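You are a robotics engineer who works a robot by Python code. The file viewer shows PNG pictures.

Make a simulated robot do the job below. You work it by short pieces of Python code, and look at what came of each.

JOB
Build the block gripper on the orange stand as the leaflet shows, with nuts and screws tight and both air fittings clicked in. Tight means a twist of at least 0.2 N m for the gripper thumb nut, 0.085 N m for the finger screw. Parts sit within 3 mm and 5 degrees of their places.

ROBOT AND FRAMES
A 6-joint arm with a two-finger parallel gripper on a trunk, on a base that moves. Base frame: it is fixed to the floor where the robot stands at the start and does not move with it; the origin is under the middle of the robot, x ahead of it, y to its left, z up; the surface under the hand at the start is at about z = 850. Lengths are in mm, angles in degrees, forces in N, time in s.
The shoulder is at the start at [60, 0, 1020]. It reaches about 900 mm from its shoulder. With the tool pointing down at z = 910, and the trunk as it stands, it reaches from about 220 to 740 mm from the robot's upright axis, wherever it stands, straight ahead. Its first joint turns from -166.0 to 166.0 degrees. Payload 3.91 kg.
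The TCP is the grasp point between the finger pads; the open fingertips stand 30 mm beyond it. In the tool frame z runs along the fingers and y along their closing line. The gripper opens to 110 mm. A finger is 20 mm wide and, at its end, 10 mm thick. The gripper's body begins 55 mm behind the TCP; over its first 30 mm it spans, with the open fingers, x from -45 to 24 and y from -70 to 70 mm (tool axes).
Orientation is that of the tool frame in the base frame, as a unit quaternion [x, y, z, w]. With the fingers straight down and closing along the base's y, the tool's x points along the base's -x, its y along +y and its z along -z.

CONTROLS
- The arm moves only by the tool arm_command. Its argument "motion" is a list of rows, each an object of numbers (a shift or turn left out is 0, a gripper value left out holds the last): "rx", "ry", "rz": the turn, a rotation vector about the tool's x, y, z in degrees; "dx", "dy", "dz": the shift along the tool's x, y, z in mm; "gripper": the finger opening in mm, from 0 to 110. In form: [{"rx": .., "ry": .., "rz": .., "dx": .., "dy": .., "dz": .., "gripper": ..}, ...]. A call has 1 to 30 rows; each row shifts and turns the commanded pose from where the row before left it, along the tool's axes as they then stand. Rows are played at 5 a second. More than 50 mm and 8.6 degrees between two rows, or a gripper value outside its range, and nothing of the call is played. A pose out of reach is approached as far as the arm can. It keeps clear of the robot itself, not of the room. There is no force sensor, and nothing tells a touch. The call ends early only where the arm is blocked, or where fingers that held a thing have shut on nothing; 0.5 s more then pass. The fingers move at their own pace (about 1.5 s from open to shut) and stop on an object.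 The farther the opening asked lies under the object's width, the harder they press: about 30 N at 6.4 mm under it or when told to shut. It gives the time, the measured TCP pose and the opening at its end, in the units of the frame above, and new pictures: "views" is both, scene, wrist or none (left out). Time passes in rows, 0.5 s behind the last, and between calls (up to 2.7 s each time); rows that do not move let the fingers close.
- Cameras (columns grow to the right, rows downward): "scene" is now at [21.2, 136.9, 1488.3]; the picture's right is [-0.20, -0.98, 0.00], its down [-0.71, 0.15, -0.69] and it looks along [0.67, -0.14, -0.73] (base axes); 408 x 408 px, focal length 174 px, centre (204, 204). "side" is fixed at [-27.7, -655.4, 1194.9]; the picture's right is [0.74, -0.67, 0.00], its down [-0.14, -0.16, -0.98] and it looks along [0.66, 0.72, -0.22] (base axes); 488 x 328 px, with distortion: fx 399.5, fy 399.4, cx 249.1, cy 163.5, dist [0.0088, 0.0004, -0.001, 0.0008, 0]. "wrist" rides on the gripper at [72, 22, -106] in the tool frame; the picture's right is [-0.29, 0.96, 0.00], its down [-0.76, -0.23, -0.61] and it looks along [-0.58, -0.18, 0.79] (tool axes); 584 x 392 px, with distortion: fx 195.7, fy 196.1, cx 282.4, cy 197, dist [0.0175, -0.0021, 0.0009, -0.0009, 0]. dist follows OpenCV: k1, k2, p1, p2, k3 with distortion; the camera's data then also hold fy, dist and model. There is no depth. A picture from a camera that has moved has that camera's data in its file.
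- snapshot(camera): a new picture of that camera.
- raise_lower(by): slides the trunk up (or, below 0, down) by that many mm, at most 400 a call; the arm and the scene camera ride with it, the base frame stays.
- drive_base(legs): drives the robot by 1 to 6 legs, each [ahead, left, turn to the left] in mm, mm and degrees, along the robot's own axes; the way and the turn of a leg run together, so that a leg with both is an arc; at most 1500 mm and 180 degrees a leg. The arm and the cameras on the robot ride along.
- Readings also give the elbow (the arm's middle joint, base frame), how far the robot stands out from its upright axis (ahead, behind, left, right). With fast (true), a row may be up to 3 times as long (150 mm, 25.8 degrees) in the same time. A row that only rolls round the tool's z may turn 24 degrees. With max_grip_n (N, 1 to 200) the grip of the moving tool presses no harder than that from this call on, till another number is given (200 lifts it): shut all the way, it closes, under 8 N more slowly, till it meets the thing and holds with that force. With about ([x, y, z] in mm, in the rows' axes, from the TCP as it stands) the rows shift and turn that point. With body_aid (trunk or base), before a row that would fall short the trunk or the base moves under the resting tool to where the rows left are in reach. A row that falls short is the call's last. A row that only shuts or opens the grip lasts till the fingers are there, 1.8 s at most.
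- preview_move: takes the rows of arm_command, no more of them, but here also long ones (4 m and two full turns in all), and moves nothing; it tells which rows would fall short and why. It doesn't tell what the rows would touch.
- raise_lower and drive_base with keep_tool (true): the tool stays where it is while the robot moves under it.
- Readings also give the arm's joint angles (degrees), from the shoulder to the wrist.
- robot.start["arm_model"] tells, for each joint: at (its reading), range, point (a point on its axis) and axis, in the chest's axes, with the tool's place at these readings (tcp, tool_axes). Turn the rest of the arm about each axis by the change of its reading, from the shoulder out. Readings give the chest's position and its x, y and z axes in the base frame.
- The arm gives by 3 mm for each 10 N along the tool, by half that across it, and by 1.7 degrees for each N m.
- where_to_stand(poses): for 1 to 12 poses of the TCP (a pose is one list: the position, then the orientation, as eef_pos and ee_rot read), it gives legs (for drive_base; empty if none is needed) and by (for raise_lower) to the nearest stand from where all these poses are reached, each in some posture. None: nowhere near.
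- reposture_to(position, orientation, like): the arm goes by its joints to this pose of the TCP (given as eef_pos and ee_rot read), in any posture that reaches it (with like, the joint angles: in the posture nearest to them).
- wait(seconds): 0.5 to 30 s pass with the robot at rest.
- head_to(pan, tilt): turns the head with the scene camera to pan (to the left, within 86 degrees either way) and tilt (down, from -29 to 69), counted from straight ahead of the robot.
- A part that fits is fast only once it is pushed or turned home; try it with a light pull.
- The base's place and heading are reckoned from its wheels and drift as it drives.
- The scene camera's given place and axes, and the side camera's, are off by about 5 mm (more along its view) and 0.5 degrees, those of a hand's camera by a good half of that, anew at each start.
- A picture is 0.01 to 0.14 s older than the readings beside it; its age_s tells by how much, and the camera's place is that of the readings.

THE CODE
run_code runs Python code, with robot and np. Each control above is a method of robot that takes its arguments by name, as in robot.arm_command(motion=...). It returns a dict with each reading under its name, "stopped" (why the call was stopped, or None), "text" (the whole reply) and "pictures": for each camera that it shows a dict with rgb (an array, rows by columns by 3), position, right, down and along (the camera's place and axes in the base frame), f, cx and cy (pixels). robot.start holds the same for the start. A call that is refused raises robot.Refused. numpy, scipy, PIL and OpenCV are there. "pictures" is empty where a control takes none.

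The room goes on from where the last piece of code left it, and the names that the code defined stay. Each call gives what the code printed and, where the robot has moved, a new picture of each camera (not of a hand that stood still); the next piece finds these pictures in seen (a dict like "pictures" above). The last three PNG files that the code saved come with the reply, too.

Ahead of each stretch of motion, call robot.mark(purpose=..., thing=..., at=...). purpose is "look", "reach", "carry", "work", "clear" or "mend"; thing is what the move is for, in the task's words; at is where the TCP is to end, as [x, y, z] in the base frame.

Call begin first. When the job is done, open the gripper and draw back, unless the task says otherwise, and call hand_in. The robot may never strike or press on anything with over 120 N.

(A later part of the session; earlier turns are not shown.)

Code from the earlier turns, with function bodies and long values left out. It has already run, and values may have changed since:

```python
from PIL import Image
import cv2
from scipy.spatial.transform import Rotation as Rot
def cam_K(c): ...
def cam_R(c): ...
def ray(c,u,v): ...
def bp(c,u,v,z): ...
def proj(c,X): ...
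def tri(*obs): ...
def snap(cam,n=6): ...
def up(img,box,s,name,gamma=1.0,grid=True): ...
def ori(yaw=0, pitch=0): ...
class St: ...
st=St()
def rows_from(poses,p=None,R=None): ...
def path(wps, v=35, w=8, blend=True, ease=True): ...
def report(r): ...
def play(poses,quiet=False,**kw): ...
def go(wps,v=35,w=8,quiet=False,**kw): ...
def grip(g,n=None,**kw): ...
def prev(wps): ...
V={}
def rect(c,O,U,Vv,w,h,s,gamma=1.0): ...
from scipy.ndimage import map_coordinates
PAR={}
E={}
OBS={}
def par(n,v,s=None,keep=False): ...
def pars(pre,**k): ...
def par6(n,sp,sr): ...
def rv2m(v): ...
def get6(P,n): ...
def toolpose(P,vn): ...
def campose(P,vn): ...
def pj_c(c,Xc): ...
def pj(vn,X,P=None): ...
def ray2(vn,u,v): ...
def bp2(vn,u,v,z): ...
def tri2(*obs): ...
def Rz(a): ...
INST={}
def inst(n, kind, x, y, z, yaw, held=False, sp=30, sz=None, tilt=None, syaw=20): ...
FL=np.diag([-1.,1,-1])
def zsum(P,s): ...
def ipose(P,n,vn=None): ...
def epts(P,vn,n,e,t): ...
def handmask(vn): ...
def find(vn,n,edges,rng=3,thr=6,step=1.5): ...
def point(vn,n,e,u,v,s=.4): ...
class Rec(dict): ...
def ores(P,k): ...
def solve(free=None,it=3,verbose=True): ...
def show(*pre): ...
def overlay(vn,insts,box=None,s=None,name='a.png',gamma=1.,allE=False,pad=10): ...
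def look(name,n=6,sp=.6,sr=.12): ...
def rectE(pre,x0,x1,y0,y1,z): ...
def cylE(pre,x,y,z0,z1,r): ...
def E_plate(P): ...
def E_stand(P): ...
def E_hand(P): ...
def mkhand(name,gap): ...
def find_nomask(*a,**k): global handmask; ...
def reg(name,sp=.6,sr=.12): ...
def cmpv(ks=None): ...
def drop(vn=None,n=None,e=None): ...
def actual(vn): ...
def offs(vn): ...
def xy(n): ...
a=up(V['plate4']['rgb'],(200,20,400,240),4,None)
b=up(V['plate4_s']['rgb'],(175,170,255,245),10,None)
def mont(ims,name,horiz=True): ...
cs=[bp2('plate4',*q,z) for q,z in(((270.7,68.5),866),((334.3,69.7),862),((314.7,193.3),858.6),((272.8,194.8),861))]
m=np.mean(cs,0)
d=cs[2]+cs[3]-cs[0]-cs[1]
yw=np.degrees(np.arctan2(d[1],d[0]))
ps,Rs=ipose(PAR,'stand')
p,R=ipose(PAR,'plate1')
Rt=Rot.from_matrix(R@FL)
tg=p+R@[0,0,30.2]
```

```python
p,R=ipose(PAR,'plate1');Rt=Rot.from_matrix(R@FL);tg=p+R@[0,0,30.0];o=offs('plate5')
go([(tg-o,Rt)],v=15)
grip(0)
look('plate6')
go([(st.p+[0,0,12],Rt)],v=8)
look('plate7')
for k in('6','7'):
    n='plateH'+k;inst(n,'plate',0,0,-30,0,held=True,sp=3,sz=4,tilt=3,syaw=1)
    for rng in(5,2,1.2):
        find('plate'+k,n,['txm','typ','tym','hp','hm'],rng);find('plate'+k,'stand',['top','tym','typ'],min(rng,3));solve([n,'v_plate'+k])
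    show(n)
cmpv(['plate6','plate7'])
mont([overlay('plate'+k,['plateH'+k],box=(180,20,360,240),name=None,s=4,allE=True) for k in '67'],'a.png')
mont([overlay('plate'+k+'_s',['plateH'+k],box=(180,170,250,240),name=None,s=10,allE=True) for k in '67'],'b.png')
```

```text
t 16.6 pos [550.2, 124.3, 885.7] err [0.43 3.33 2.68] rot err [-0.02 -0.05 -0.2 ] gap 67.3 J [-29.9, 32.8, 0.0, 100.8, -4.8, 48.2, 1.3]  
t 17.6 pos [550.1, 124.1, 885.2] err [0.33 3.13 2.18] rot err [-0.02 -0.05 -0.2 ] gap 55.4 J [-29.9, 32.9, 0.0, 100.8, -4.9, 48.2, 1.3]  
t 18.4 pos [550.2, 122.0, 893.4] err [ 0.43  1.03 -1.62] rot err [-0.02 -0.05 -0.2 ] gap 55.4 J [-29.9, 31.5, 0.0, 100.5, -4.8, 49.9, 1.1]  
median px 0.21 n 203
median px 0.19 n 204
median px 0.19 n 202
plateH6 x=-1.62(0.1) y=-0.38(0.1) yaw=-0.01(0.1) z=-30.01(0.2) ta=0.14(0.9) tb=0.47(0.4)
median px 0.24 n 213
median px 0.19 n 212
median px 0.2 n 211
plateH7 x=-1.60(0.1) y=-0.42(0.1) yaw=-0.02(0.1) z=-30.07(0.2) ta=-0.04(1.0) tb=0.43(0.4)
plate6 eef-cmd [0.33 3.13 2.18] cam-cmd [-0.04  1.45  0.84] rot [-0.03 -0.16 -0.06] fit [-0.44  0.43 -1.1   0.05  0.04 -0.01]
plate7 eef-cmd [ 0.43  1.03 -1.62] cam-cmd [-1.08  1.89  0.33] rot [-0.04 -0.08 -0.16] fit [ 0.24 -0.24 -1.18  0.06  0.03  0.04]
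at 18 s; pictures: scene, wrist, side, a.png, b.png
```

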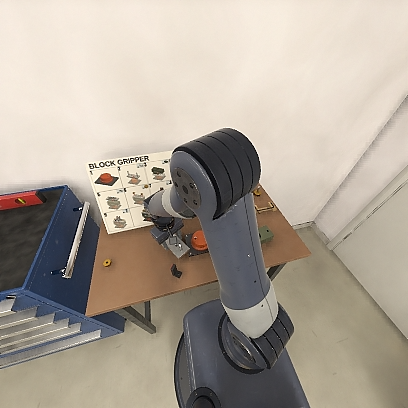

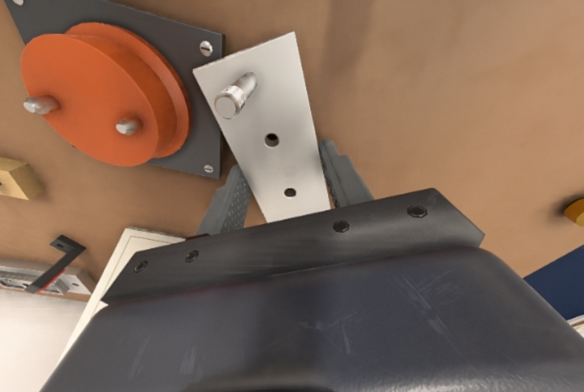

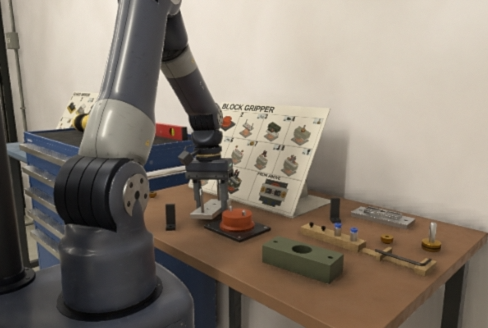

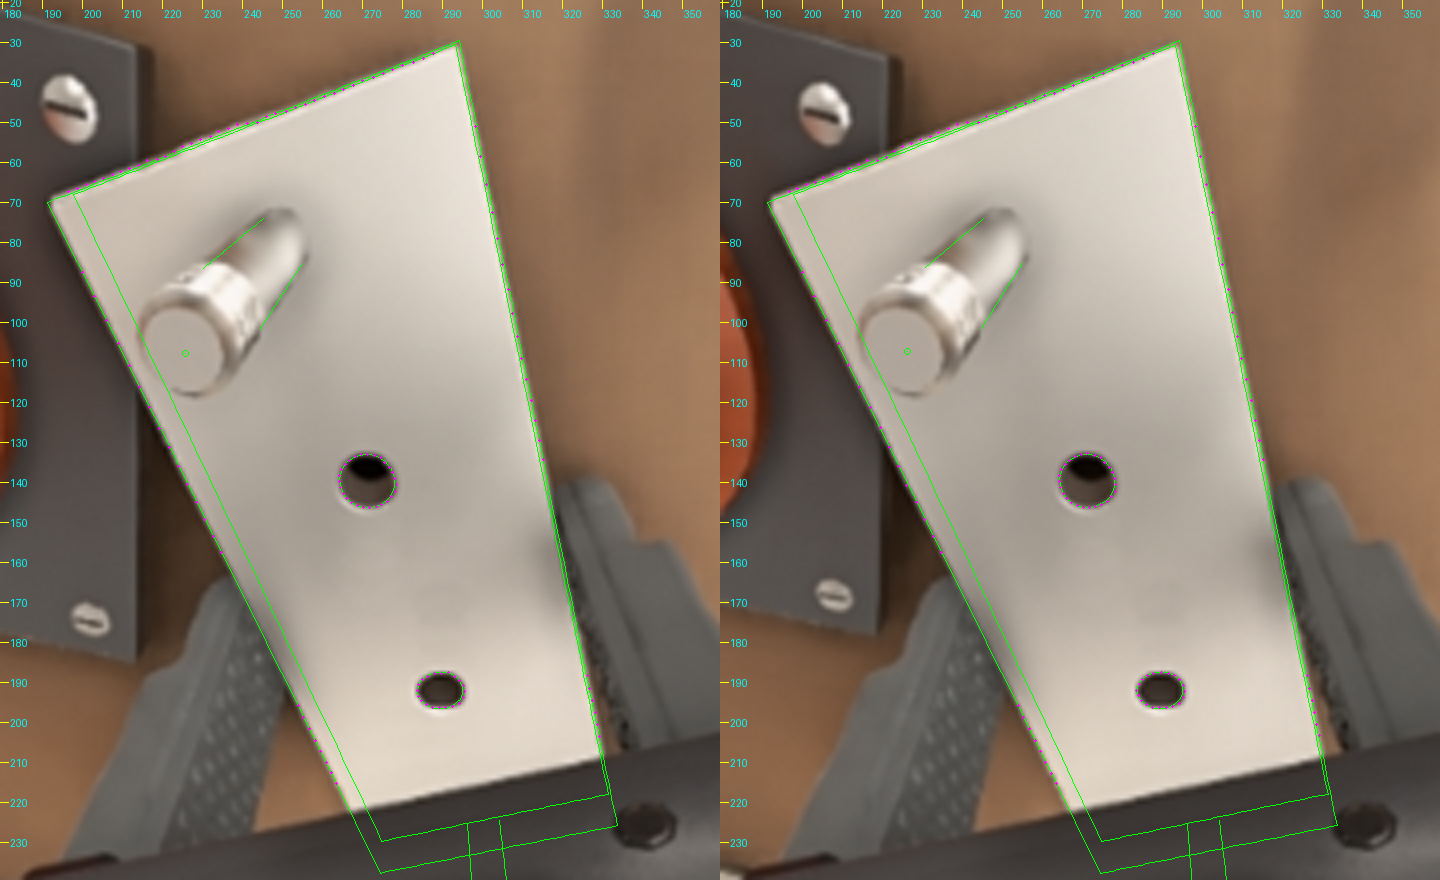

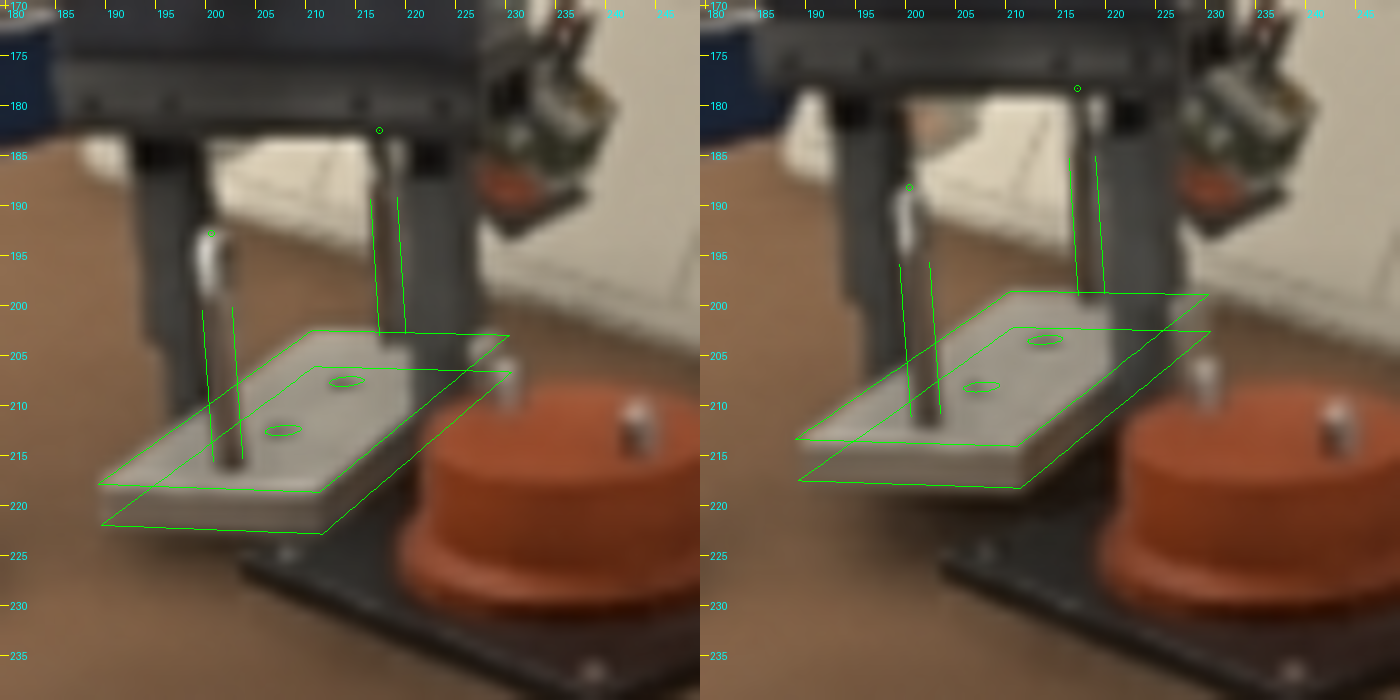

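```python
def tool_for(n,p_obj,R_obj):
    # tool pose that puts held instance n at the given world pose
    ph,Rh=ipose(PAR,n);Rt=R_obj@Rh.T@FL;return np.array(p_obj)-Rt@FL@ph,Rot.from_matrix(Rt)
ztop=PAR['T.z']+PAR['sd.h'];print(ztop)
tp,tR=tool_for('plateH7',np.r_[xy('stand'),ztop],Rz(PAR['stand.yaw']));print(tp)
robot.mark(purpose='carry',thing='base plate onto the orange stand',at=[float(a) for a in tp])
go([([549,119,930],ori(36)),([546,95,944],ori(50)),(tp+[0,4,25],ori(90)),(tp+[0,0,18],tR)],v=16,w=5)
look('plate8')
for rng in(4,2,1.2):
    find('plate8','plateH7',['txm','typ','tym'],1.5);find('plate8','stand',['top','tym','typ','txm'],rng);solve(['v_plate8'])
cmpv(['plate8'])
overlay('plate8',['plateH7','stand'],name='a.png',s=4,allE=True);overlay('plate8_s',['plateH7','stand'],name='b.png',allE=True)
```

```text
887.2434531835961
[537.24  10.18 917.33]
t 22.3 pos [538.6, 10.1, 937.1] err [ 1.36 -0.08  1.77] rot err [-0.27  0.1  -0.14] gap 55.4 J [-11.6, 19.6, 0.0, 108.5, 0.4, 52.0, -81.2]  
median px 0.5 n 155
median px 0.5 n 152
median px 0.47 n 148
plate8 eef-cmd [ 1.36 -0.08  1.77] cam-cmd [-0.42 -1.27  1.08] rot [-0.15  0.08 -0.12] fit [ 0.52 -0.88 -3.87 -0.01  0.05  0.01]
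at 22 s; pictures: scene, wrist, side, a.png, b.png
```

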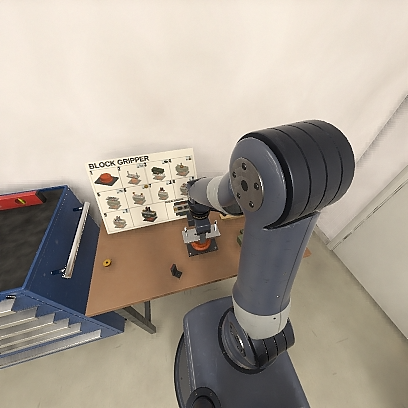

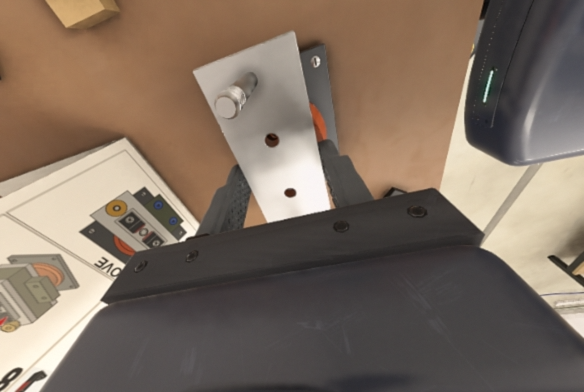

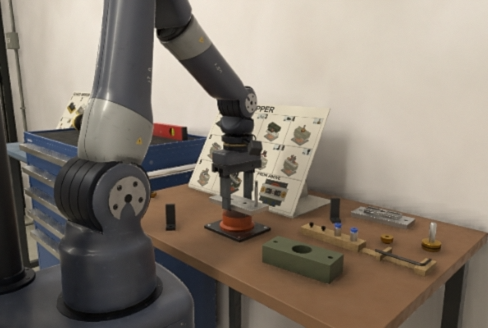

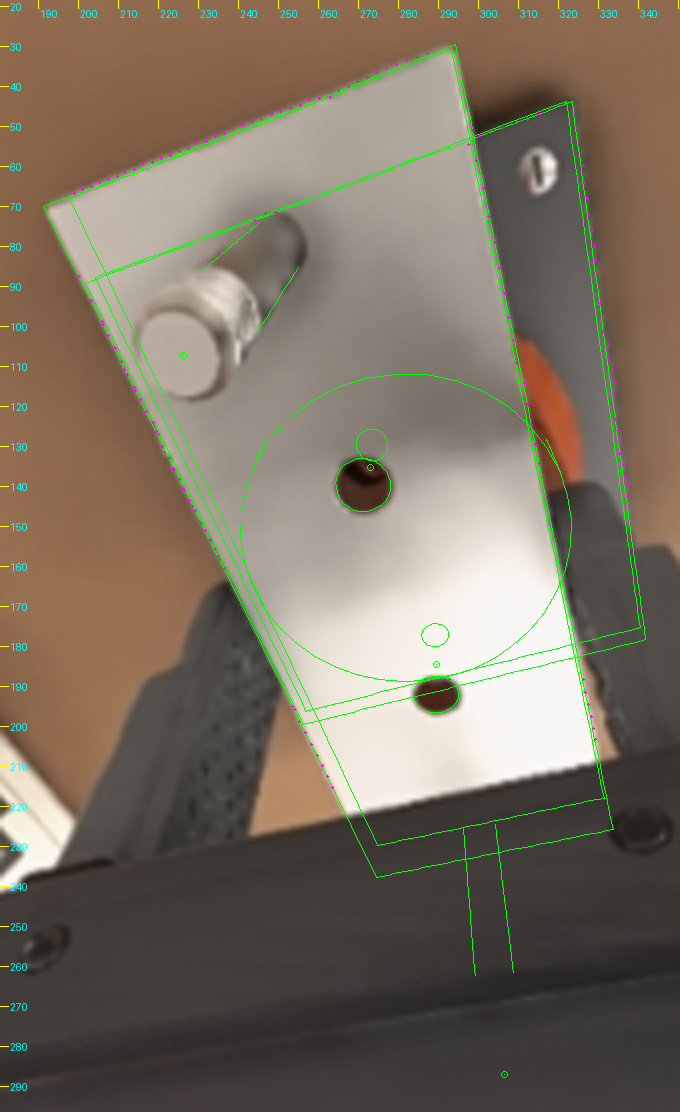

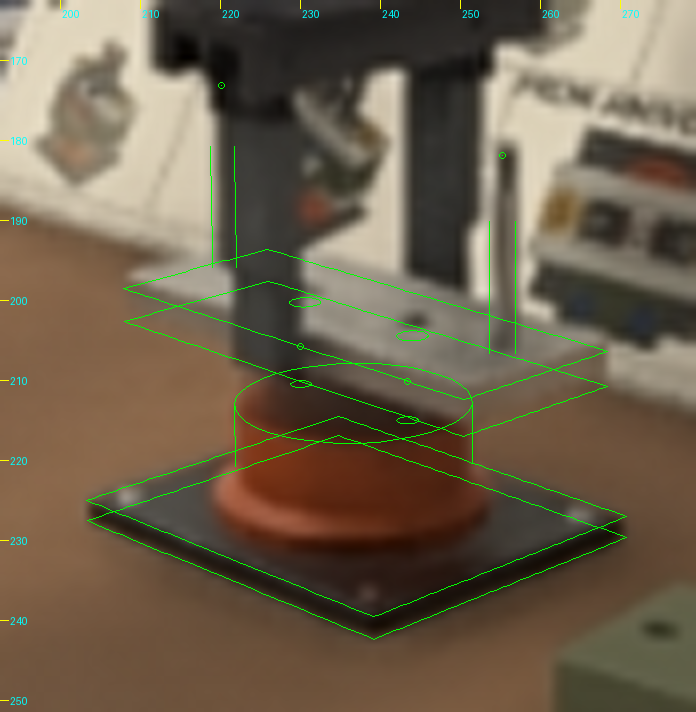

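```python
OCC={}
OCC['plate']=lambda P:[((-P['pl.L'],-P['pl.W'],0),(P['pl.L'],P['pl.W'],P['pl.H']))]+[((s*57-4,-4,10),(s*57+4,4,P['pl.sh'])) for s in(1,-1)]
OCC['stand']=lambda P:[((-60,-50,0),(60,50,6)),('cyl',0,0,6,P['sd.h'],34),('cyl',0,0,6,16,40)]
def hit(o,X,b,m):
    d=X-o
    if b[0]=='cyl':
        _,x,y,z0,z1,r=b;r=r+m;oo=o[:2]-[x,y];A=(d[:,:2]**2).sum(1)+1e-9;B=d[:,:2]@oo;C=oo@oo-r*r;D=B*B-A*C;sq=np.sqrt(np.maximum(D,0))
        ta,tb=(z0-m-o[2])/d[:,2],(z1+m-o[2])/d[:,2]
        t0=np.maximum((-B-sq)/A,np.minimum(ta,tb));t1=np.minimum((-B+sq)/A,np.maximum(ta,tb));return (D>0)&(t0<t1)&(t0<1)&(t1>0)
    d=np.where(abs(d)<1e-9,1e-9,d);ta=(np.array(b[0])-m-o)/d;tb=(np.array(b[1])+m-o)/d;t0=np.minimum(ta,tb).max(1);t1=np.maximum(ta,tb).min(1);return (t0<t1)&(t0<1)&(t1>0)
def visible(vn,n,X):
    cp=campose(PAR,vn)[0];ok=np.ones(len(X),bool);side=V[vn].get('side');u=(cp-X)/np.linalg.norm(cp-X,axis=1)[:,None]
    for m in set(V[V[vn].get('posename',vn)].get('occ',[])+[n]):
        k=INST[m]['kind']
        if k in OCC:
            p,R=ipose(PAR,m,vn)
            for b in OCC[k](PAR): ok&=~hit((cp-p)@R,(X+(0 if m==n else 5)*u-p)@R,b,-.6 if m==n else (1.5 if side else 1.2))
    if side:
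        p,R=toolpose(PAR,vn);g=V[V[vn]['posename']]['gap']/2
        for b in(((-10,g,-55),(10,g+13,30)),((-10,-g-13,-55),(10,-g,30)),((-45,-70,-150),(24,70,-55))): ok&=~hit((cp-p)@R,(X-p)@R,b,2)
    return ok
def find(vn,n,edges,rng=3,thr=6,step=1.5,vis=True):
    c=V[vn];img=cv2.GaussianBlur(c['rgb'].astype(np.float32),(0,0),.5);m=handmask(vn);H,W=m.shape
    from scipy.ndimage import spline_filter
    if 'spl' not in c: c['spl']=[spline_filter(img[...,k],3,mode='nearest',output=np.float32) for k in range(3)]
    for e in edges:
        t0,t1=0,1
        if not isinstance(e,str): e,t0,t1=e
        g=E[INST[n]['kind']](PAR)[e]
        if g[0]!='C' and (t0,t1)==(0,1): t0,t1=.06,.94
        tt=np.linspace(t0,t1,40);L=np.linalg.norm(np.diff(pj(vn,epts(PAR,vn,n,e,tt)),axis=0),axis=1).sum()
        t=np.linspace(t0,t1,int(np.clip(L/step,5,50)));X=epts(PAR,vn,n,e,t)
        uv=pj(vn,X);d=pj(vn,epts(PAR,vn,n,e,t+1e-4))-uv;d/=np.linalg.norm(d,axis=1)[:,None];nr=np.stack([-d[:,1],d[:,0]],1)
        s=np.arange(-rng-.5,rng+.51,.1);Q=uv[:,None]+s[None,:,None]*nr[:,None]
        I=np.stack([map_coordinates(c['spl'][k],[Q[...,1].clip(0,H-1),Q[...,0].clip(0,W-1)],order=3,mode='nearest',prefilter=False) for k in range(3)],-1)
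        G=np.linalg.norm(I[:,10:]-I[:,:-10],axis=-1);s2=s[5:-5]
        pk=np.zeros_like(G);pk[:,1:-1]=(G[:,1:-1]>=G[:,2:])&(G[:,1:-1]>=G[:,:-2])
        Sx=G*pk*np.exp(-.5*(s2/rng)**2);j=Sx.argmax(1);q=uv+s2[j][:,None]*nr
        ok=(Sx.max(1)>thr)&(q[:,0]>2)&(q[:,0]<W-3)&(q[:,1]>2)&(q[:,1]<H-3)
        qi=np.clip(np.round(q).astype(int),0,[W-1,H-1]);ui=np.clip(np.round(uv).astype(int),0,[W-1,H-1]);ok&=(m[qi[:,1],qi[:,0]]==0)&(m[ui[:,1],ui[:,0]]==0)
        if vis and not n.startswith('hand'): ok&=visible(vn,n,X)
        key=(vn,n,e,round(t0,2))
        if ok.sum()>=2: OBS[key]=dict(t=t[ok],uv=q[ok],n=nr[ok],w=np.sqrt(min(1,6/ok.sum()))/.4)
        else: OBS.pop(key,None)
drop('plate8');reg('plate8',.7,.1);V['plate8']['occ']=['plateH7','stand']
for rng in(2.5,1.2):
    find('plate8','plateH7',['txm','typ','tym'],1.5);find('plate8','stand',['top','typ','txm'],rng)
    find('plate8_s','plateH7',['txm','typ','tym','txp','sml','smr'],1.5);point('plate8_s','plateH7','stm',255.6,179.8,.5)
    solve(['v_plate8'])
solve()
cmpv(['plate8']);show('T','plateH7','stand','mount','side','v_plate8')
p,R=ipose(PAR,'plateH7','plate8');print(p,Rot.from_matrix(R).as_euler('xyz',degrees=True))
overlay('plate8',['plateH7','stand'],name='a.png',s=4,allE=True);overlay('plate8_s',['plateH7','stand'],name='b.png',allE=True)
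```

```text
median px 0.22 n 198
median px 0.2 n 200
median px 0.13 n 2396
plate8 eef-cmd [ 1.36 -0.08  1.77] cam-cmd [-0.42 -1.27  1.08] rot [-0.15  0.08 -0.12] fit [ 1.06 -0.09  0.21 -0.   -0.    0.01]
T z=849.72(0.7)
plateH7 x=-1.89(0.3) y=-0.30(0.1) yaw=0.02(0.2) z=-29.52(0.7) ta=-0.15(0.5) tb=0.17(0.2)
stand x=537.18(0.4) y=9.28(0.4) yaw=92.59(0.2)
mount x=-4.64(0.3) y=-0.65(0.4) z=2.39(0.6) a=0.18(0.1) b=-0.11(0.1) c=0.05(0.1)
side x=2.35(4.2) y=8.93(3.4) z=-1.35(3.2) a=0.12(0.1) b=0.08(0.2) c=-0.41(0.2)
v_plate8 x=1.06(0.4) y=-0.09(0.5) z=0.21(0.4) a=-0.00(0.1) b=-0.00(0.1) c=0.01(0.1)
[538.18   7.09 907.09] [-0.03 -0.11 92.64]
at 22 s; pictures: a.png, b.png
```

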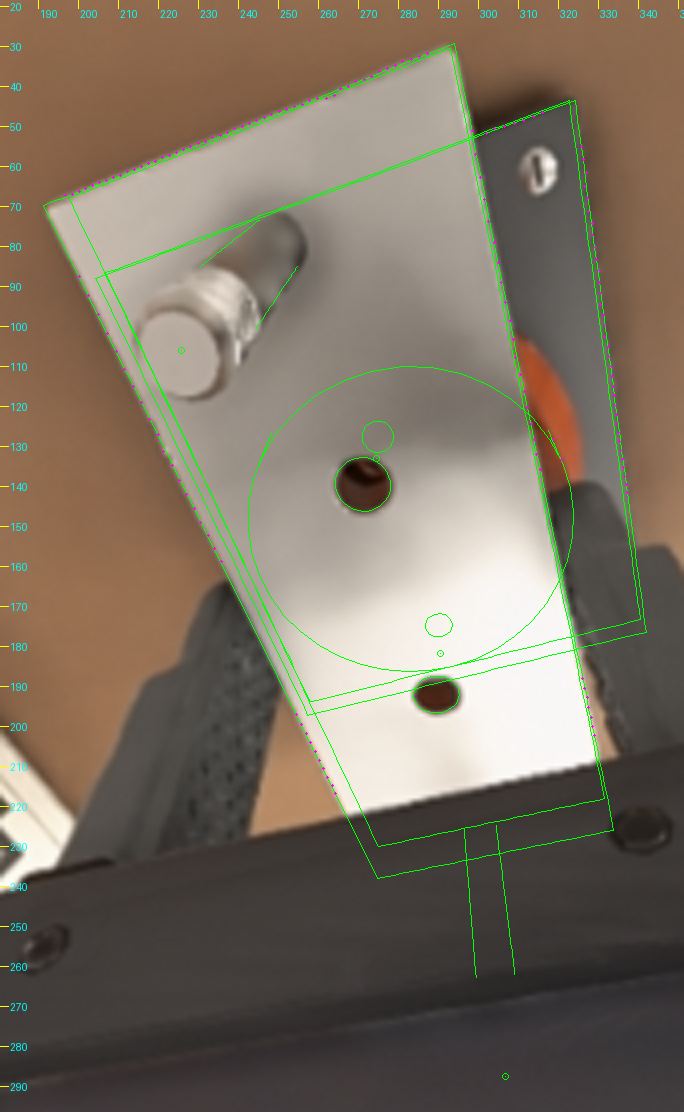

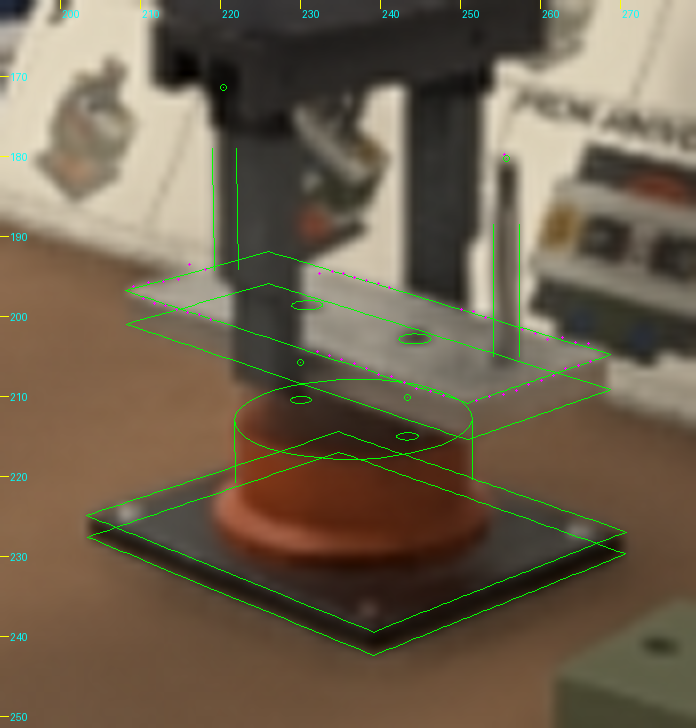

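```python
for k in list(OBS):
    if k[2] in('hp','hm') and k[0]!='plate1': del OBS[k]
point('plate8','plateH7','stm',225.4,107.6,.4);point('plate7','plateH7','stm',225.4,107.6,.4);point('plate6','plateH6','stm',225.3,107.6,.4);point('plate5','plate1','stm',233.1,103.7,.4)
solve();cmpv();show('T','pl','sd','plateH7','stand','mount','side')
p,R=ipose(PAR,'plateH7','plate8');ztop=PAR['T.z']+PAR['sd.h'];d=np.r_[xy('stand'),ztop]-p;print(d)
assert np.abs(d[:2]).max()<3.5
p0=st.p.copy()
go([(p0+[d[0],d[1],-4],st.R),(p0+d,st.R)],v=5)
look('plate9');V['plate9']['occ']=['plateH7','stand']
for rng in(3,1.2):
    find('plate9','stand',['top','typ','txm'],rng)
    find('plate9_s','plateH7',['txm','typ','tym','txp'],1.5)
    solve(['v_plate9'])
cmpv(['plate9']);print(ipose(PAR,'plateH7','plate9')[0]-np.r_[xy('stand'),ztop])
mont([overlay('plate9',['plateH7','stand'],name=None,s=3,allE=True),overlay('plate9_s',['plateH7','stand'],name=None,allE=True)],'a.png')
```

```text
median px 0.13 n 2138
plate1 eef-cmd [-0.5  3.   0.6] cam-cmd [-1.08  1.31  0.8 ] rot [ 0.03  0.23 -0.14] fit [ 0.19  0.64  0.1   0.02  0.03 -0.04]
plate2 eef-cmd [-2.6  0.4 -1. ] cam-cmd [-3.09  0.95  0.36] rot [ 0.25  0.06 -0.08] fit [ 0.17 -1.    0.31  0.    0.02 -0.02]
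plate3 eef-cmd [-2.44 -0.57  0.69] cam-cmd [-3.83 -1.25  0.48] rot [-0.01  0.17 -0.02] fit [0. 0. 0. 0. 0. 0.]
plate4 eef-cmd [0. 0. 0.] cam-cmd [-0.16 -0.29  0.01] rot [-0.09 -0.02 -0.11] fit [ 0.01  0.08  0.44  0.01 -0.04  0.05]
plate5 eef-cmd [-0.49  1.75 -0.2 ] cam-cmd [-1.15  1.28  0.  ] rot [ 0.09 -0.08 -0.07] fit [-0.5  -0.01  0.32 -0.04  0.02 -0.06]
plate6 eef-cmd [0.33 3.13 2.18] cam-cmd [-0.04  1.45  0.84] rot [-0.03 -0.16 -0.06] fit [-0.56  0.4  -0.56  0.02  0.02 -0.03]
plate7 eef-cmd [ 0.43  1.03 -1.62] cam-cmd [-1.08  1.89  0.33] rot [-0.04 -0.08 -0.16] fit [ 0.12 -0.29 -0.7   0.02  0.01  0.02]
plate8 eef-cmd [ 1.36 -0.08  1.77] cam-cmd [-0.42 -1.27  1.08] rot [-0.15  0.08 -0.12] fit [ 1.06 -0.16  0.37  0.01 -0.01  0.01]
T z=849.66(0.7)
pl L=69.89(0.3) W=28.04(0.1) H=9.81(0.5) pin=21.95(0.2) hr=4.33(0.1) stud=56.95(0.3) sh=68.28(0.7) sr=3.50(1.0)
sd L=59.75(0.3) W=49.81(0.2) H=6.62(0.4) R=33.79(0.1) h=38.60(0.3) ph=50.00(5.0)
plateH7 x=-1.95(0.3) y=-0.35(0.1) yaw=-0.02(0.2) z=-29.61(0.7) ta=0.14(0.2) tb=0.42(0.2)
stand x=537.17(0.4) y=9.23(0.4) yaw=92.60(0.2)
mount x=-4.67(0.3) y=-0.66(0.4) z=2.35(0.6) a=0.17(0.1) b=-0.09(0.1) c=0.05(0.1)
side x=2.96(4.2) y=9.21(3.3) z=-1.03(3.1) a=0.05(0.1) b=0.06(0.2) c=-0.37(0.2)
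[ -1.08   2.26 -18.91]
t 23.7 pos [537.1, 12.3, 920.3] err [ 0.94 -0.14  3.88] rot err [-0.34 -0.14 -0.14] gap 55.4 J [-12.2, 21.6, 0.0, 109.7, 0.1, 48.7, -80.4]  
median px 0.2 n 90
median px 0.2 n 92
plate9 eef-cmd [ 0.94 -0.14  3.88] cam-cmd [-0.49 -1.01  2.79] rot [-0.47  0.04 -0.12] fit [0.82 0.26 0.9  0.11 0.   0.01]
[-0.29  0.56  2.25]
at 24 s; pictures: scene, wrist, side, a.png
```

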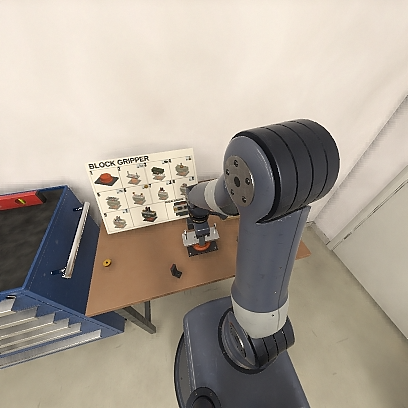

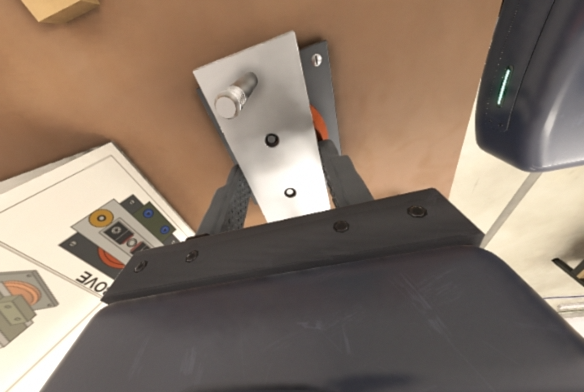

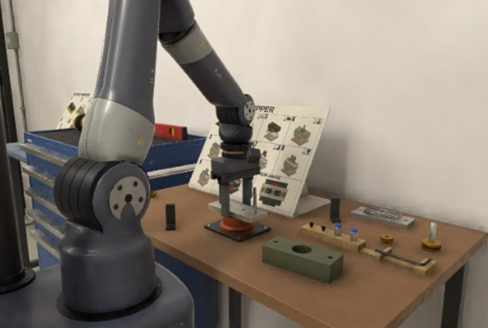

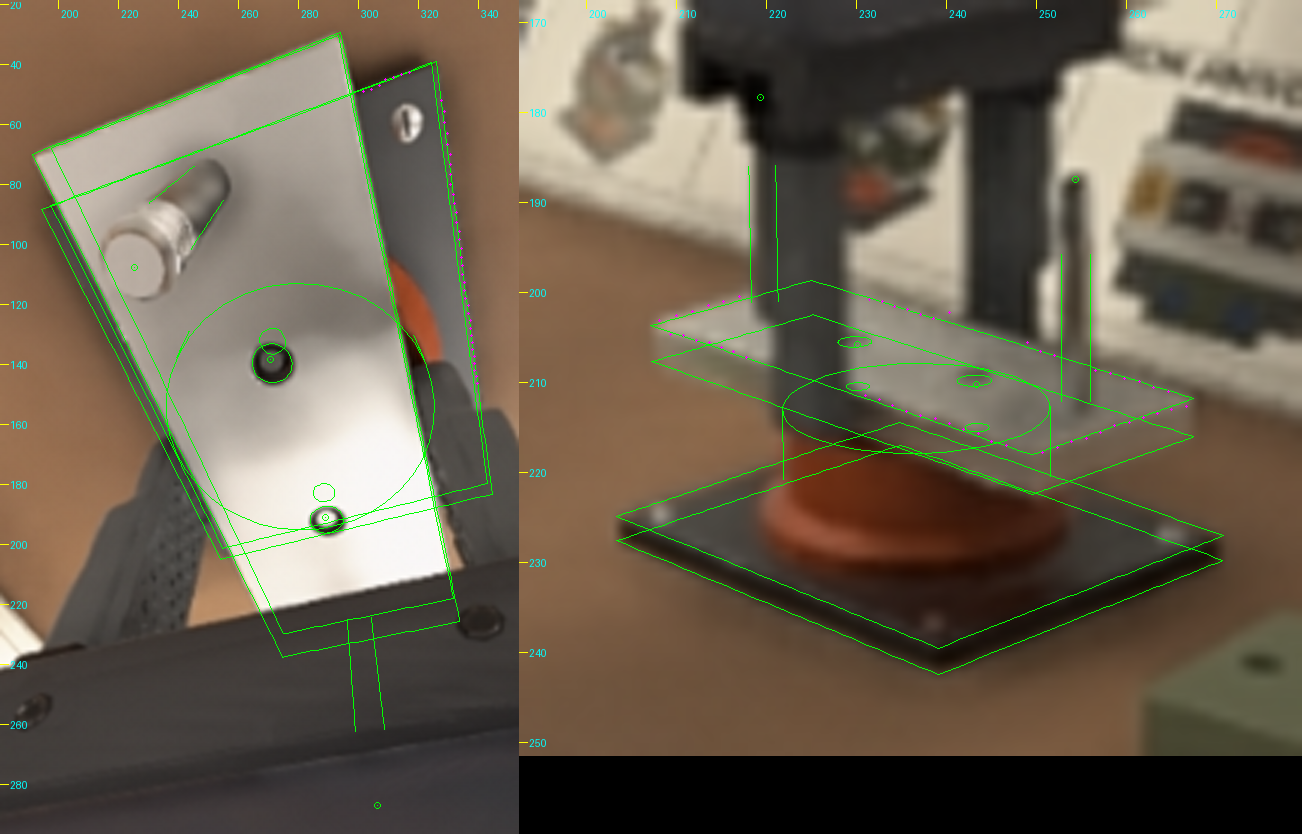

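```python
pars('bd',H=(40,4),bore=(18.5,2),hr=(4.5,1),lx=(35,3),ly=(60,3),lh=(20,5),px=(21,2),py=(46,2),pr=(4,1))
def E_body(P):
    L,W,H=P['pl.L'],P['pl.W'],P['bd.H'];d={**rectE('t',-L,L,-W,W,H),**rectE('b',-L,L,-W,W,0),**rectE('l',-P['bd.lx'],P['bd.lx'],W,P['bd.ly'],P['bd.lh'])}
    d['bore']=('C',(0,0,H),P['bd.bore'])
    for s,n in((1,'p'),(-1,'m')):
        d['h'+n]=('C',(s*P['pl.stud'],0,H),P['bd.hr']);d['p'+n]=('C',(s*P['bd.px'],P['bd.py'],P['bd.lh']),P['bd.pr'])
        for s2,n2 in((1,'p'),(-1,'m')): d['v'+n+n2]=('L',(s*L,s2*W,0),(s*L,s2*W,H))
    return d
E['body']=E_body
OCC['body']=lambda P:[((-P['pl.L'],-P['pl.W'],0),(P['pl.L'],P['pl.W'],P['bd.H'])),((-P['bd.lx'],20,0),(P['bd.lx'],P['bd.ly'],P['bd.lh']))]
cs=[bp2('plate1_s',*q,889.7) for q in((262,245),(277,235.5),(343,254),(329.5,265))];m=np.mean(cs,0);d=cs[2]+cs[3]-cs[0]-cs[1];yw=np.degrees(np.arctan2(d[1],d[0]));print(m,yw)
inst('body0','body',m[0],m[1],'T.z',yw)
for rng in(2.5,1.2):
    find('plate1_s','body0',['txp','txm','typ','tym','bore','vmm','vpp','vpm'],rng);find('w0','body0',['txp','txm','tym','bore'],rng);solve(['body0','bd.'])
show('body0','bd')
robot.mark(purpose='clear',thing='base plate',at=[537,10,995])
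p0=st.p.copy()
play([(p0+[0,0,1.5],st.R,66)])
robot.mark(purpose='reach',thing='green body',at=[float(PAR['body0.x']),float(PAR['body0.y']),903])
yw=PAR['body0.yaw']+180
go([(p0+[0,0,60],st.R,76),(p0+[-5,-50,85],ori(95),80),(np.r_[xy('body0'),975],ori(yw),80)])
look('body1');V['body1']['occ']=['body0']
overlay('body1',['body0'],name='a.png',s=5,allE=True)
```

```text
[ 492.58 -219.13  889.7 ] -79.1369381306361
median px 0.41 n 203
median px 0.33 n 167
body0 x=491.39(0.3) y=-218.85(0.3) yaw=-79.94(0.3)
bd H=40.90(0.2) bore=17.55(0.4) hr=4.50(1.0) lx=35.00(3.0) ly=60.00(3.0) lh=20.00(5.0) px=21.00(2.0) py=46.00(2.0) pr=4.00(1.0)
t 24.5 pos [539.4, 12.6, 920.2] err [3.24 0.16 2.28] rot err [-0.18 -0.3   0.18] gap 64.7 J [-12.2, 21.5, 0.0, 109.7, 0.3, 48.5, -80.8]  
t 27.5 pos [491.1, -218.6, 976.1] err [-0.29  0.25  1.1 ] rot err [-0.09  0.07 -0.08] gap 80.7 J [29.1, 13.0, 0.0, 108.1, -0.1, 58.8, -128.9]
at 28 s; pictures: scene, wrist, side, a.png
```

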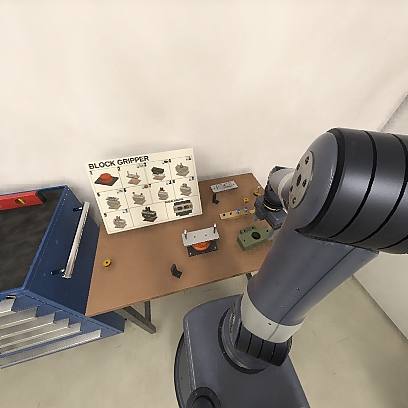

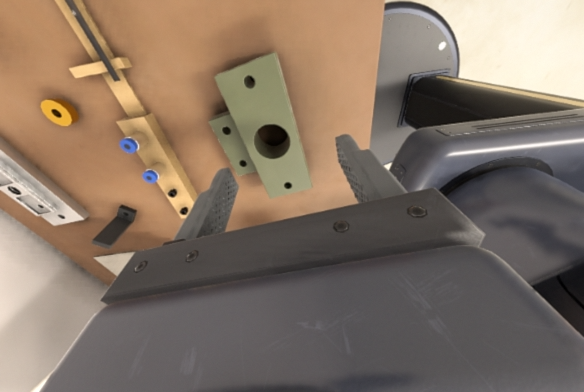

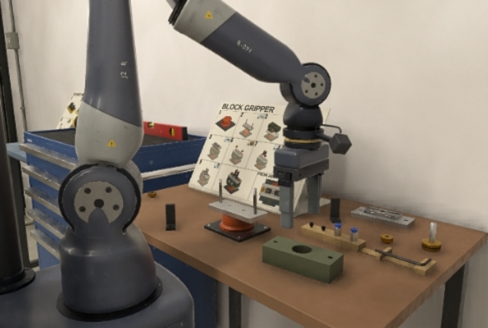

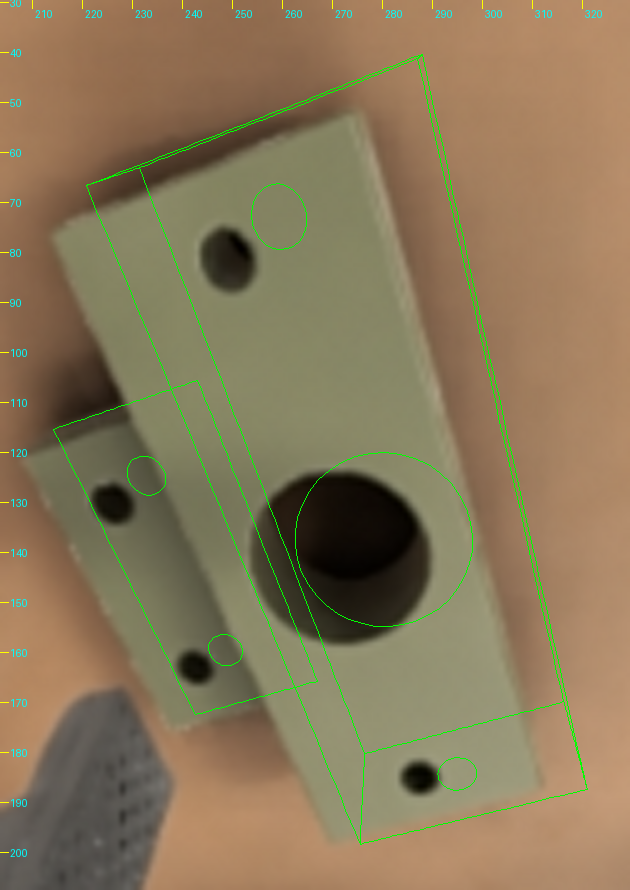

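```python
m=bp2('body1',271.5,141,890);PAR['body0.x'],PAR['body0.y']=m[:2];drop(n='body0')
for rng in(4,2,1.2):
    find('body1','body0',['txp','txm','typ','tym','bore','hp','hm','pp','pm','lxp','lyp','lxm'],rng);solve(['body0','bd.l','bd.p','bd.b','bd.hr'])
inst('plate','plate',*xy('stand'),'T.z+sd.h+sd.dz',PAR['stand.yaw'],sp=.7,syaw=1);par('sd.dz',1,1)
V['body1']['occ']=['body0','plate','stand']
for rng in(2.5,1.5,1.2):
    find('plate1_s','body0',['txp','txm','typ','tym','bore','vmm','vpp','vpm'],rng);find('w0','body0',['txp','txm','tym','bore'],rng)
    find('body1','body0',['txp','txm','typ','tym','bore','hp','hm','pp','pm','lxp','lyp','lxm'],rng)
    find('body1_s','plate',['txm','typ','tym','txp','sml','smr'],1.2)
    solve()
show('T','pl','sd','body0','bd','plate','stand','mount','side');cmpv(['body1'])
mont([overlay('body1',['body0'],name=None,s=5,allE=True),overlay('plate1_s',['body0'],name=None,s=9,allE=True)],'a.png')
overlay('body1_s',['plate','stand'],name='b.png',allE=True)
up(V['body1']['rgb'],(0,0,210,270),5,'c.png')
```

```text
median px 0.73 n 333
median px 0.57 n 318
median px 0.48 n 270
median px 0.15 n 2803
median px 0.16 n 2804
median px 0.15 n 2787
T z=849.25(0.6)
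pl L=69.70(0.2) W=27.93(0.1) H=10.44(0.4) pin=21.91(0.2) hr=4.32(0.1) stud=56.76(0.2) sh=68.97(0.6) sr=3.50(1.0)
sd L=59.60(0.2) W=49.77(0.1) H=7.05(0.4) R=33.78(0.1) h=38.85(0.3) ph=50.00(5.0) dz=1.69(0.5)
body0 x=500.75(0.5) y=-216.25(0.6) yaw=-79.35(0.2)
bd H=37.79(0.5) bore=17.74(0.2) hr=4.48(0.1) lx=34.02(0.2) ly=57.05(0.4) lh=24.95(0.7) px=20.02(0.2) py=43.77(0.3) pr=4.09(0.1)
plate x=537.06(0.6) y=9.44(0.6) yaw=92.95(0.7)
stand x=536.93(0.3) y=9.24(0.3) yaw=92.54(0.1)
mount x=-4.45(0.3) y=-0.55(0.3) z=2.44(0.6) a=0.18(0.1) b=-0.21(0.1) c=0.11(0.1)
side x=-2.00(2.9) y=0.77(1.7) z=5.96(2.1) a=-0.12(0.1) b=0.15(0.1) c=-0.28(0.2)
body1 eef-cmd [-0.29  0.25  1.1 ] cam-cmd [-2.49 -1.    0.59] rot [-0.09 -0.06 -0.13] fit [ 0.08 -0.04 -0.29  0.05 -0.   -0.01]
at 28 s; pictures: a.png, b.png, c.png
```

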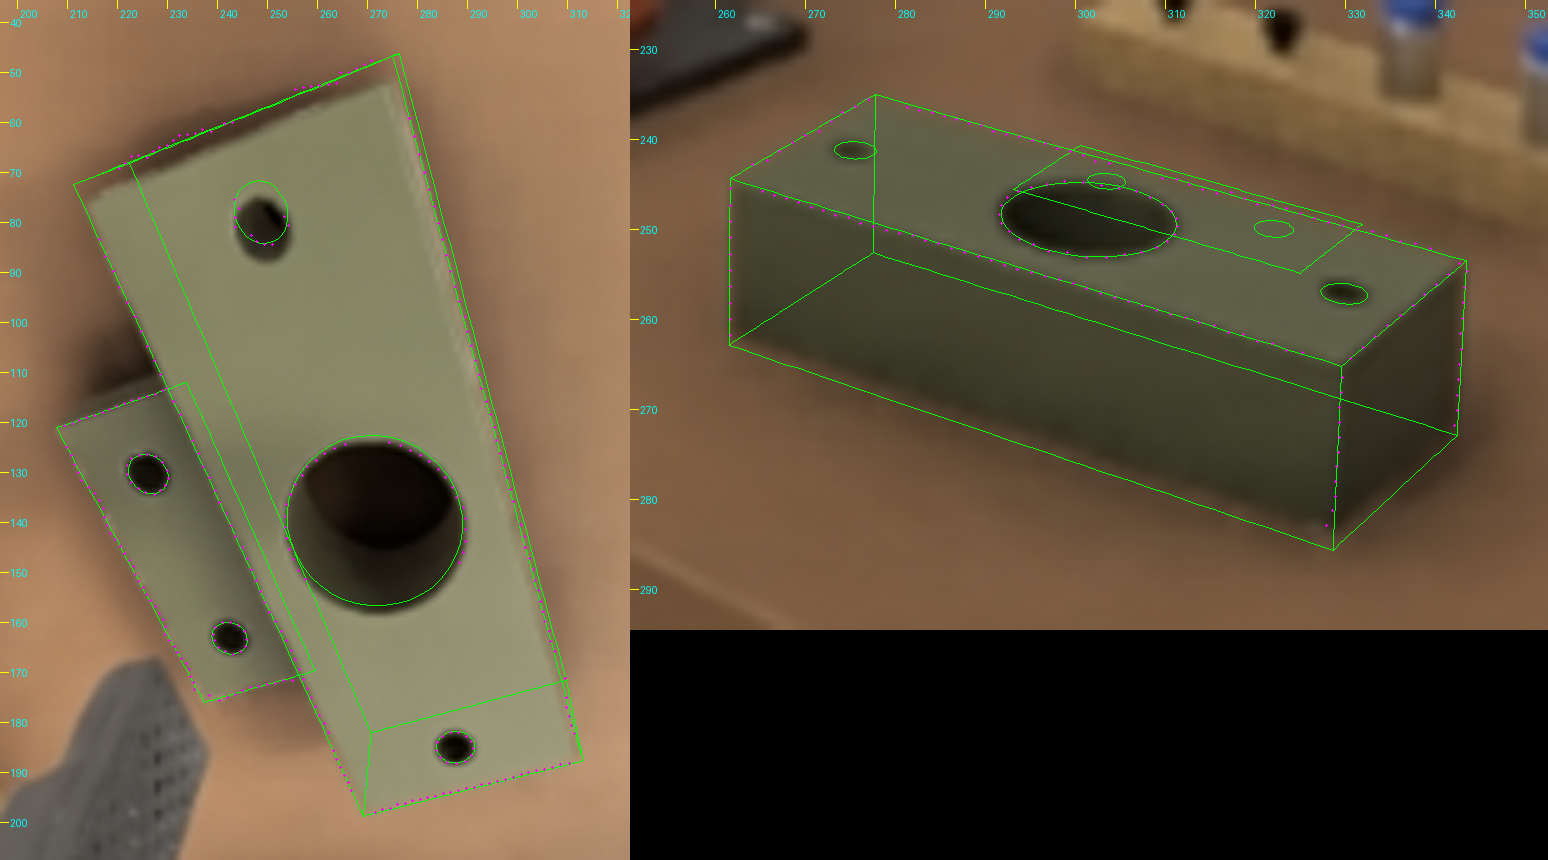

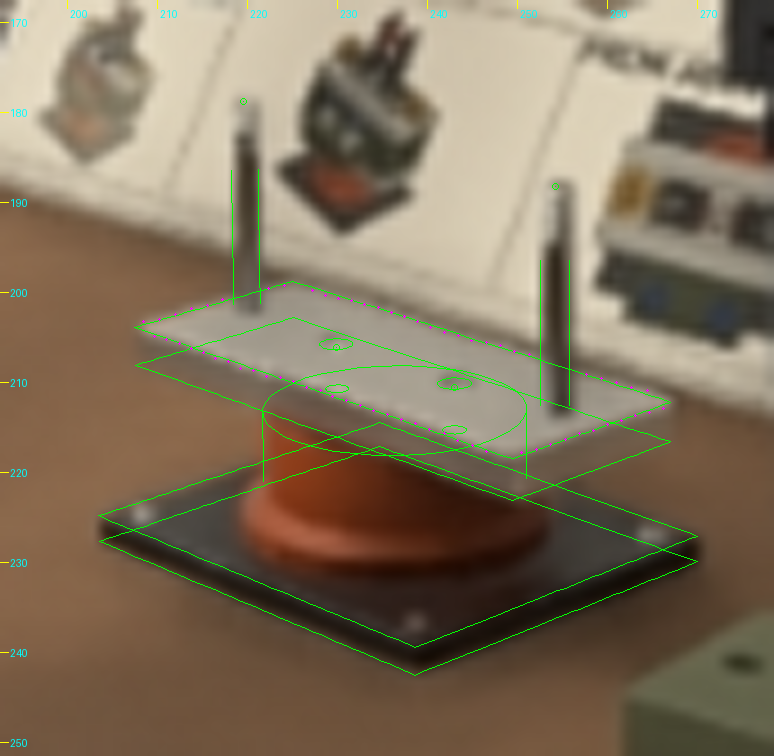

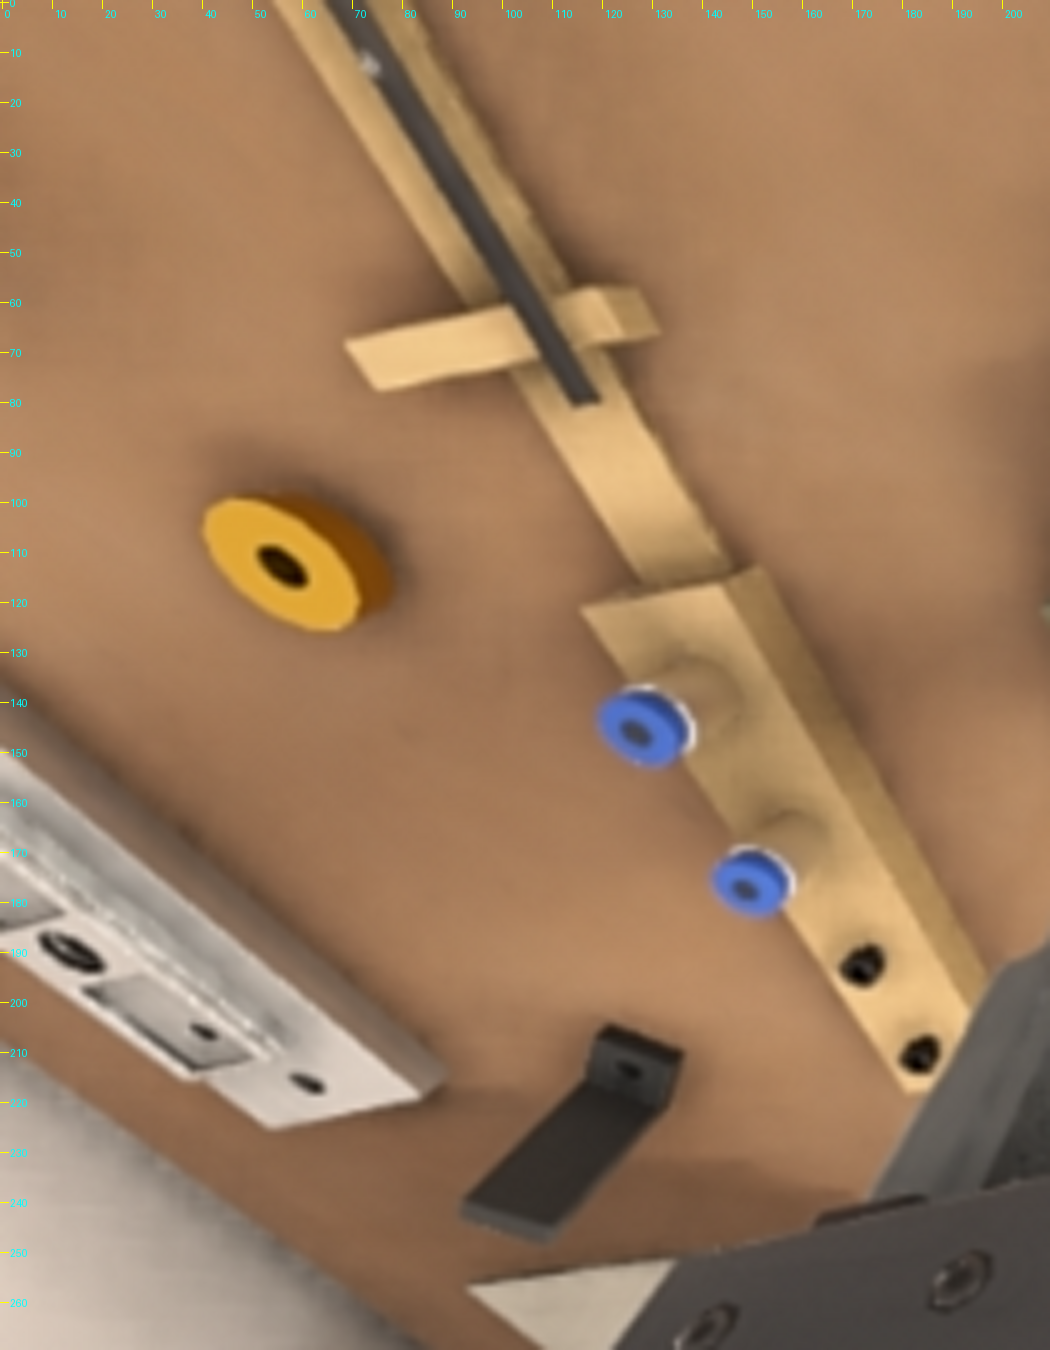

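```python
_Eb=E_body
def E_body2(P):
    d=_Eb(P)
    for k in('hp','hm','pp','pm','bore'): d[k+'c']=('P',d[k][1])
    return d
E['body']=E_body2
drop(n='body0');par('bd.H',34,5)
point('body1','body0','hpc',249,81.3);point('body1','body0','hmc',287.3,184.9);point('body1','body0','ppc',226,130.1);point('body1','body0','pmc',242.4,162.8)
point('plate1_s','body0','hpc',329.7,256.9);point('plate1_s','body0','hmc',275,241.1)
solve(it=4);show('body0','bd')
for rng in(2,1.2):
    find('plate1_s','body0',['txp','txm','typ','tym','bore','vmm','vpp','vpm','bym','bxp'],rng);find('w0','body0',['txp','txm','tym','bore'],rng)
    find('body1','body0',['txp','txm','typ','bym','bore','hp','hm','pp','pm','lxp','lyp','lxm'],rng)
    solve()
show('T','pl','sd','body0','bd','plate','stand','mount','side');cmpv(['body1'])
mont([overlay('body1',['body0'],name=None,s=5,allE=True),overlay('plate1_s',['body0'],name=None,s=9,allE=True)],'a.png')
```

```text
median px 0.13 n 2309
body0 x=501.23(0.7) y=-213.35(0.7) yaw=-79.20(0.3)
bd H=35.73(0.8) bore=18.50(2.0) hr=4.50(1.0) lx=35.00(3.0) ly=60.00(3.0) lh=16.97(1.5) px=20.81(0.3) py=45.90(0.7) pr=4.00(1.0)
median px 0.13 n 2949
median px 0.13 n 2939
T z=848.88(0.6)
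pl L=69.91(0.2) W=28.02(0.1) H=10.53(0.4) pin=21.97(0.2) hr=4.34(0.1) stud=56.83(0.2) sh=69.08(0.6) sr=3.50(1.0)
sd L=59.77(0.2) W=49.93(0.1) H=7.13(0.4) R=33.90(0.1) h=39.01(0.3) ph=50.00(5.0) dz=1.12(0.5)
body0 x=501.94(0.5) y=-212.94(0.5) yaw=-79.27(0.2)
bd H=35.00(0.3) bore=18.49(0.2) hr=4.62(0.1) lx=35.42(0.2) ly=59.51(0.4) lh=18.00(0.6) px=20.82(0.2) py=45.68(0.3) pr=4.28(0.1)
plate x=536.85(0.6) y=9.50(0.6) yaw=92.68(0.7)
stand x=536.96(0.3) y=8.91(0.3) yaw=92.49(0.1)
mount x=-4.39(0.3) y=-0.38(0.3) z=2.26(0.6) a=0.22(0.1) b=-0.21(0.1) c=0.14(0.1)
side x=-4.64(2.7) y=4.53(1.7) z=1.10(2.0) a=0.06(0.1) b=0.02(0.1) c=-0.55(0.1)
body1 eef-cmd [-0.29  0.25  1.1 ] cam-cmd [-2.49 -1.    0.59] rot [-0.09 -0.06 -0.13] fit [ 0.44  0.42  0.5   0.08 -0.03 -0.04]
at 28 s; pictures: a.png
```

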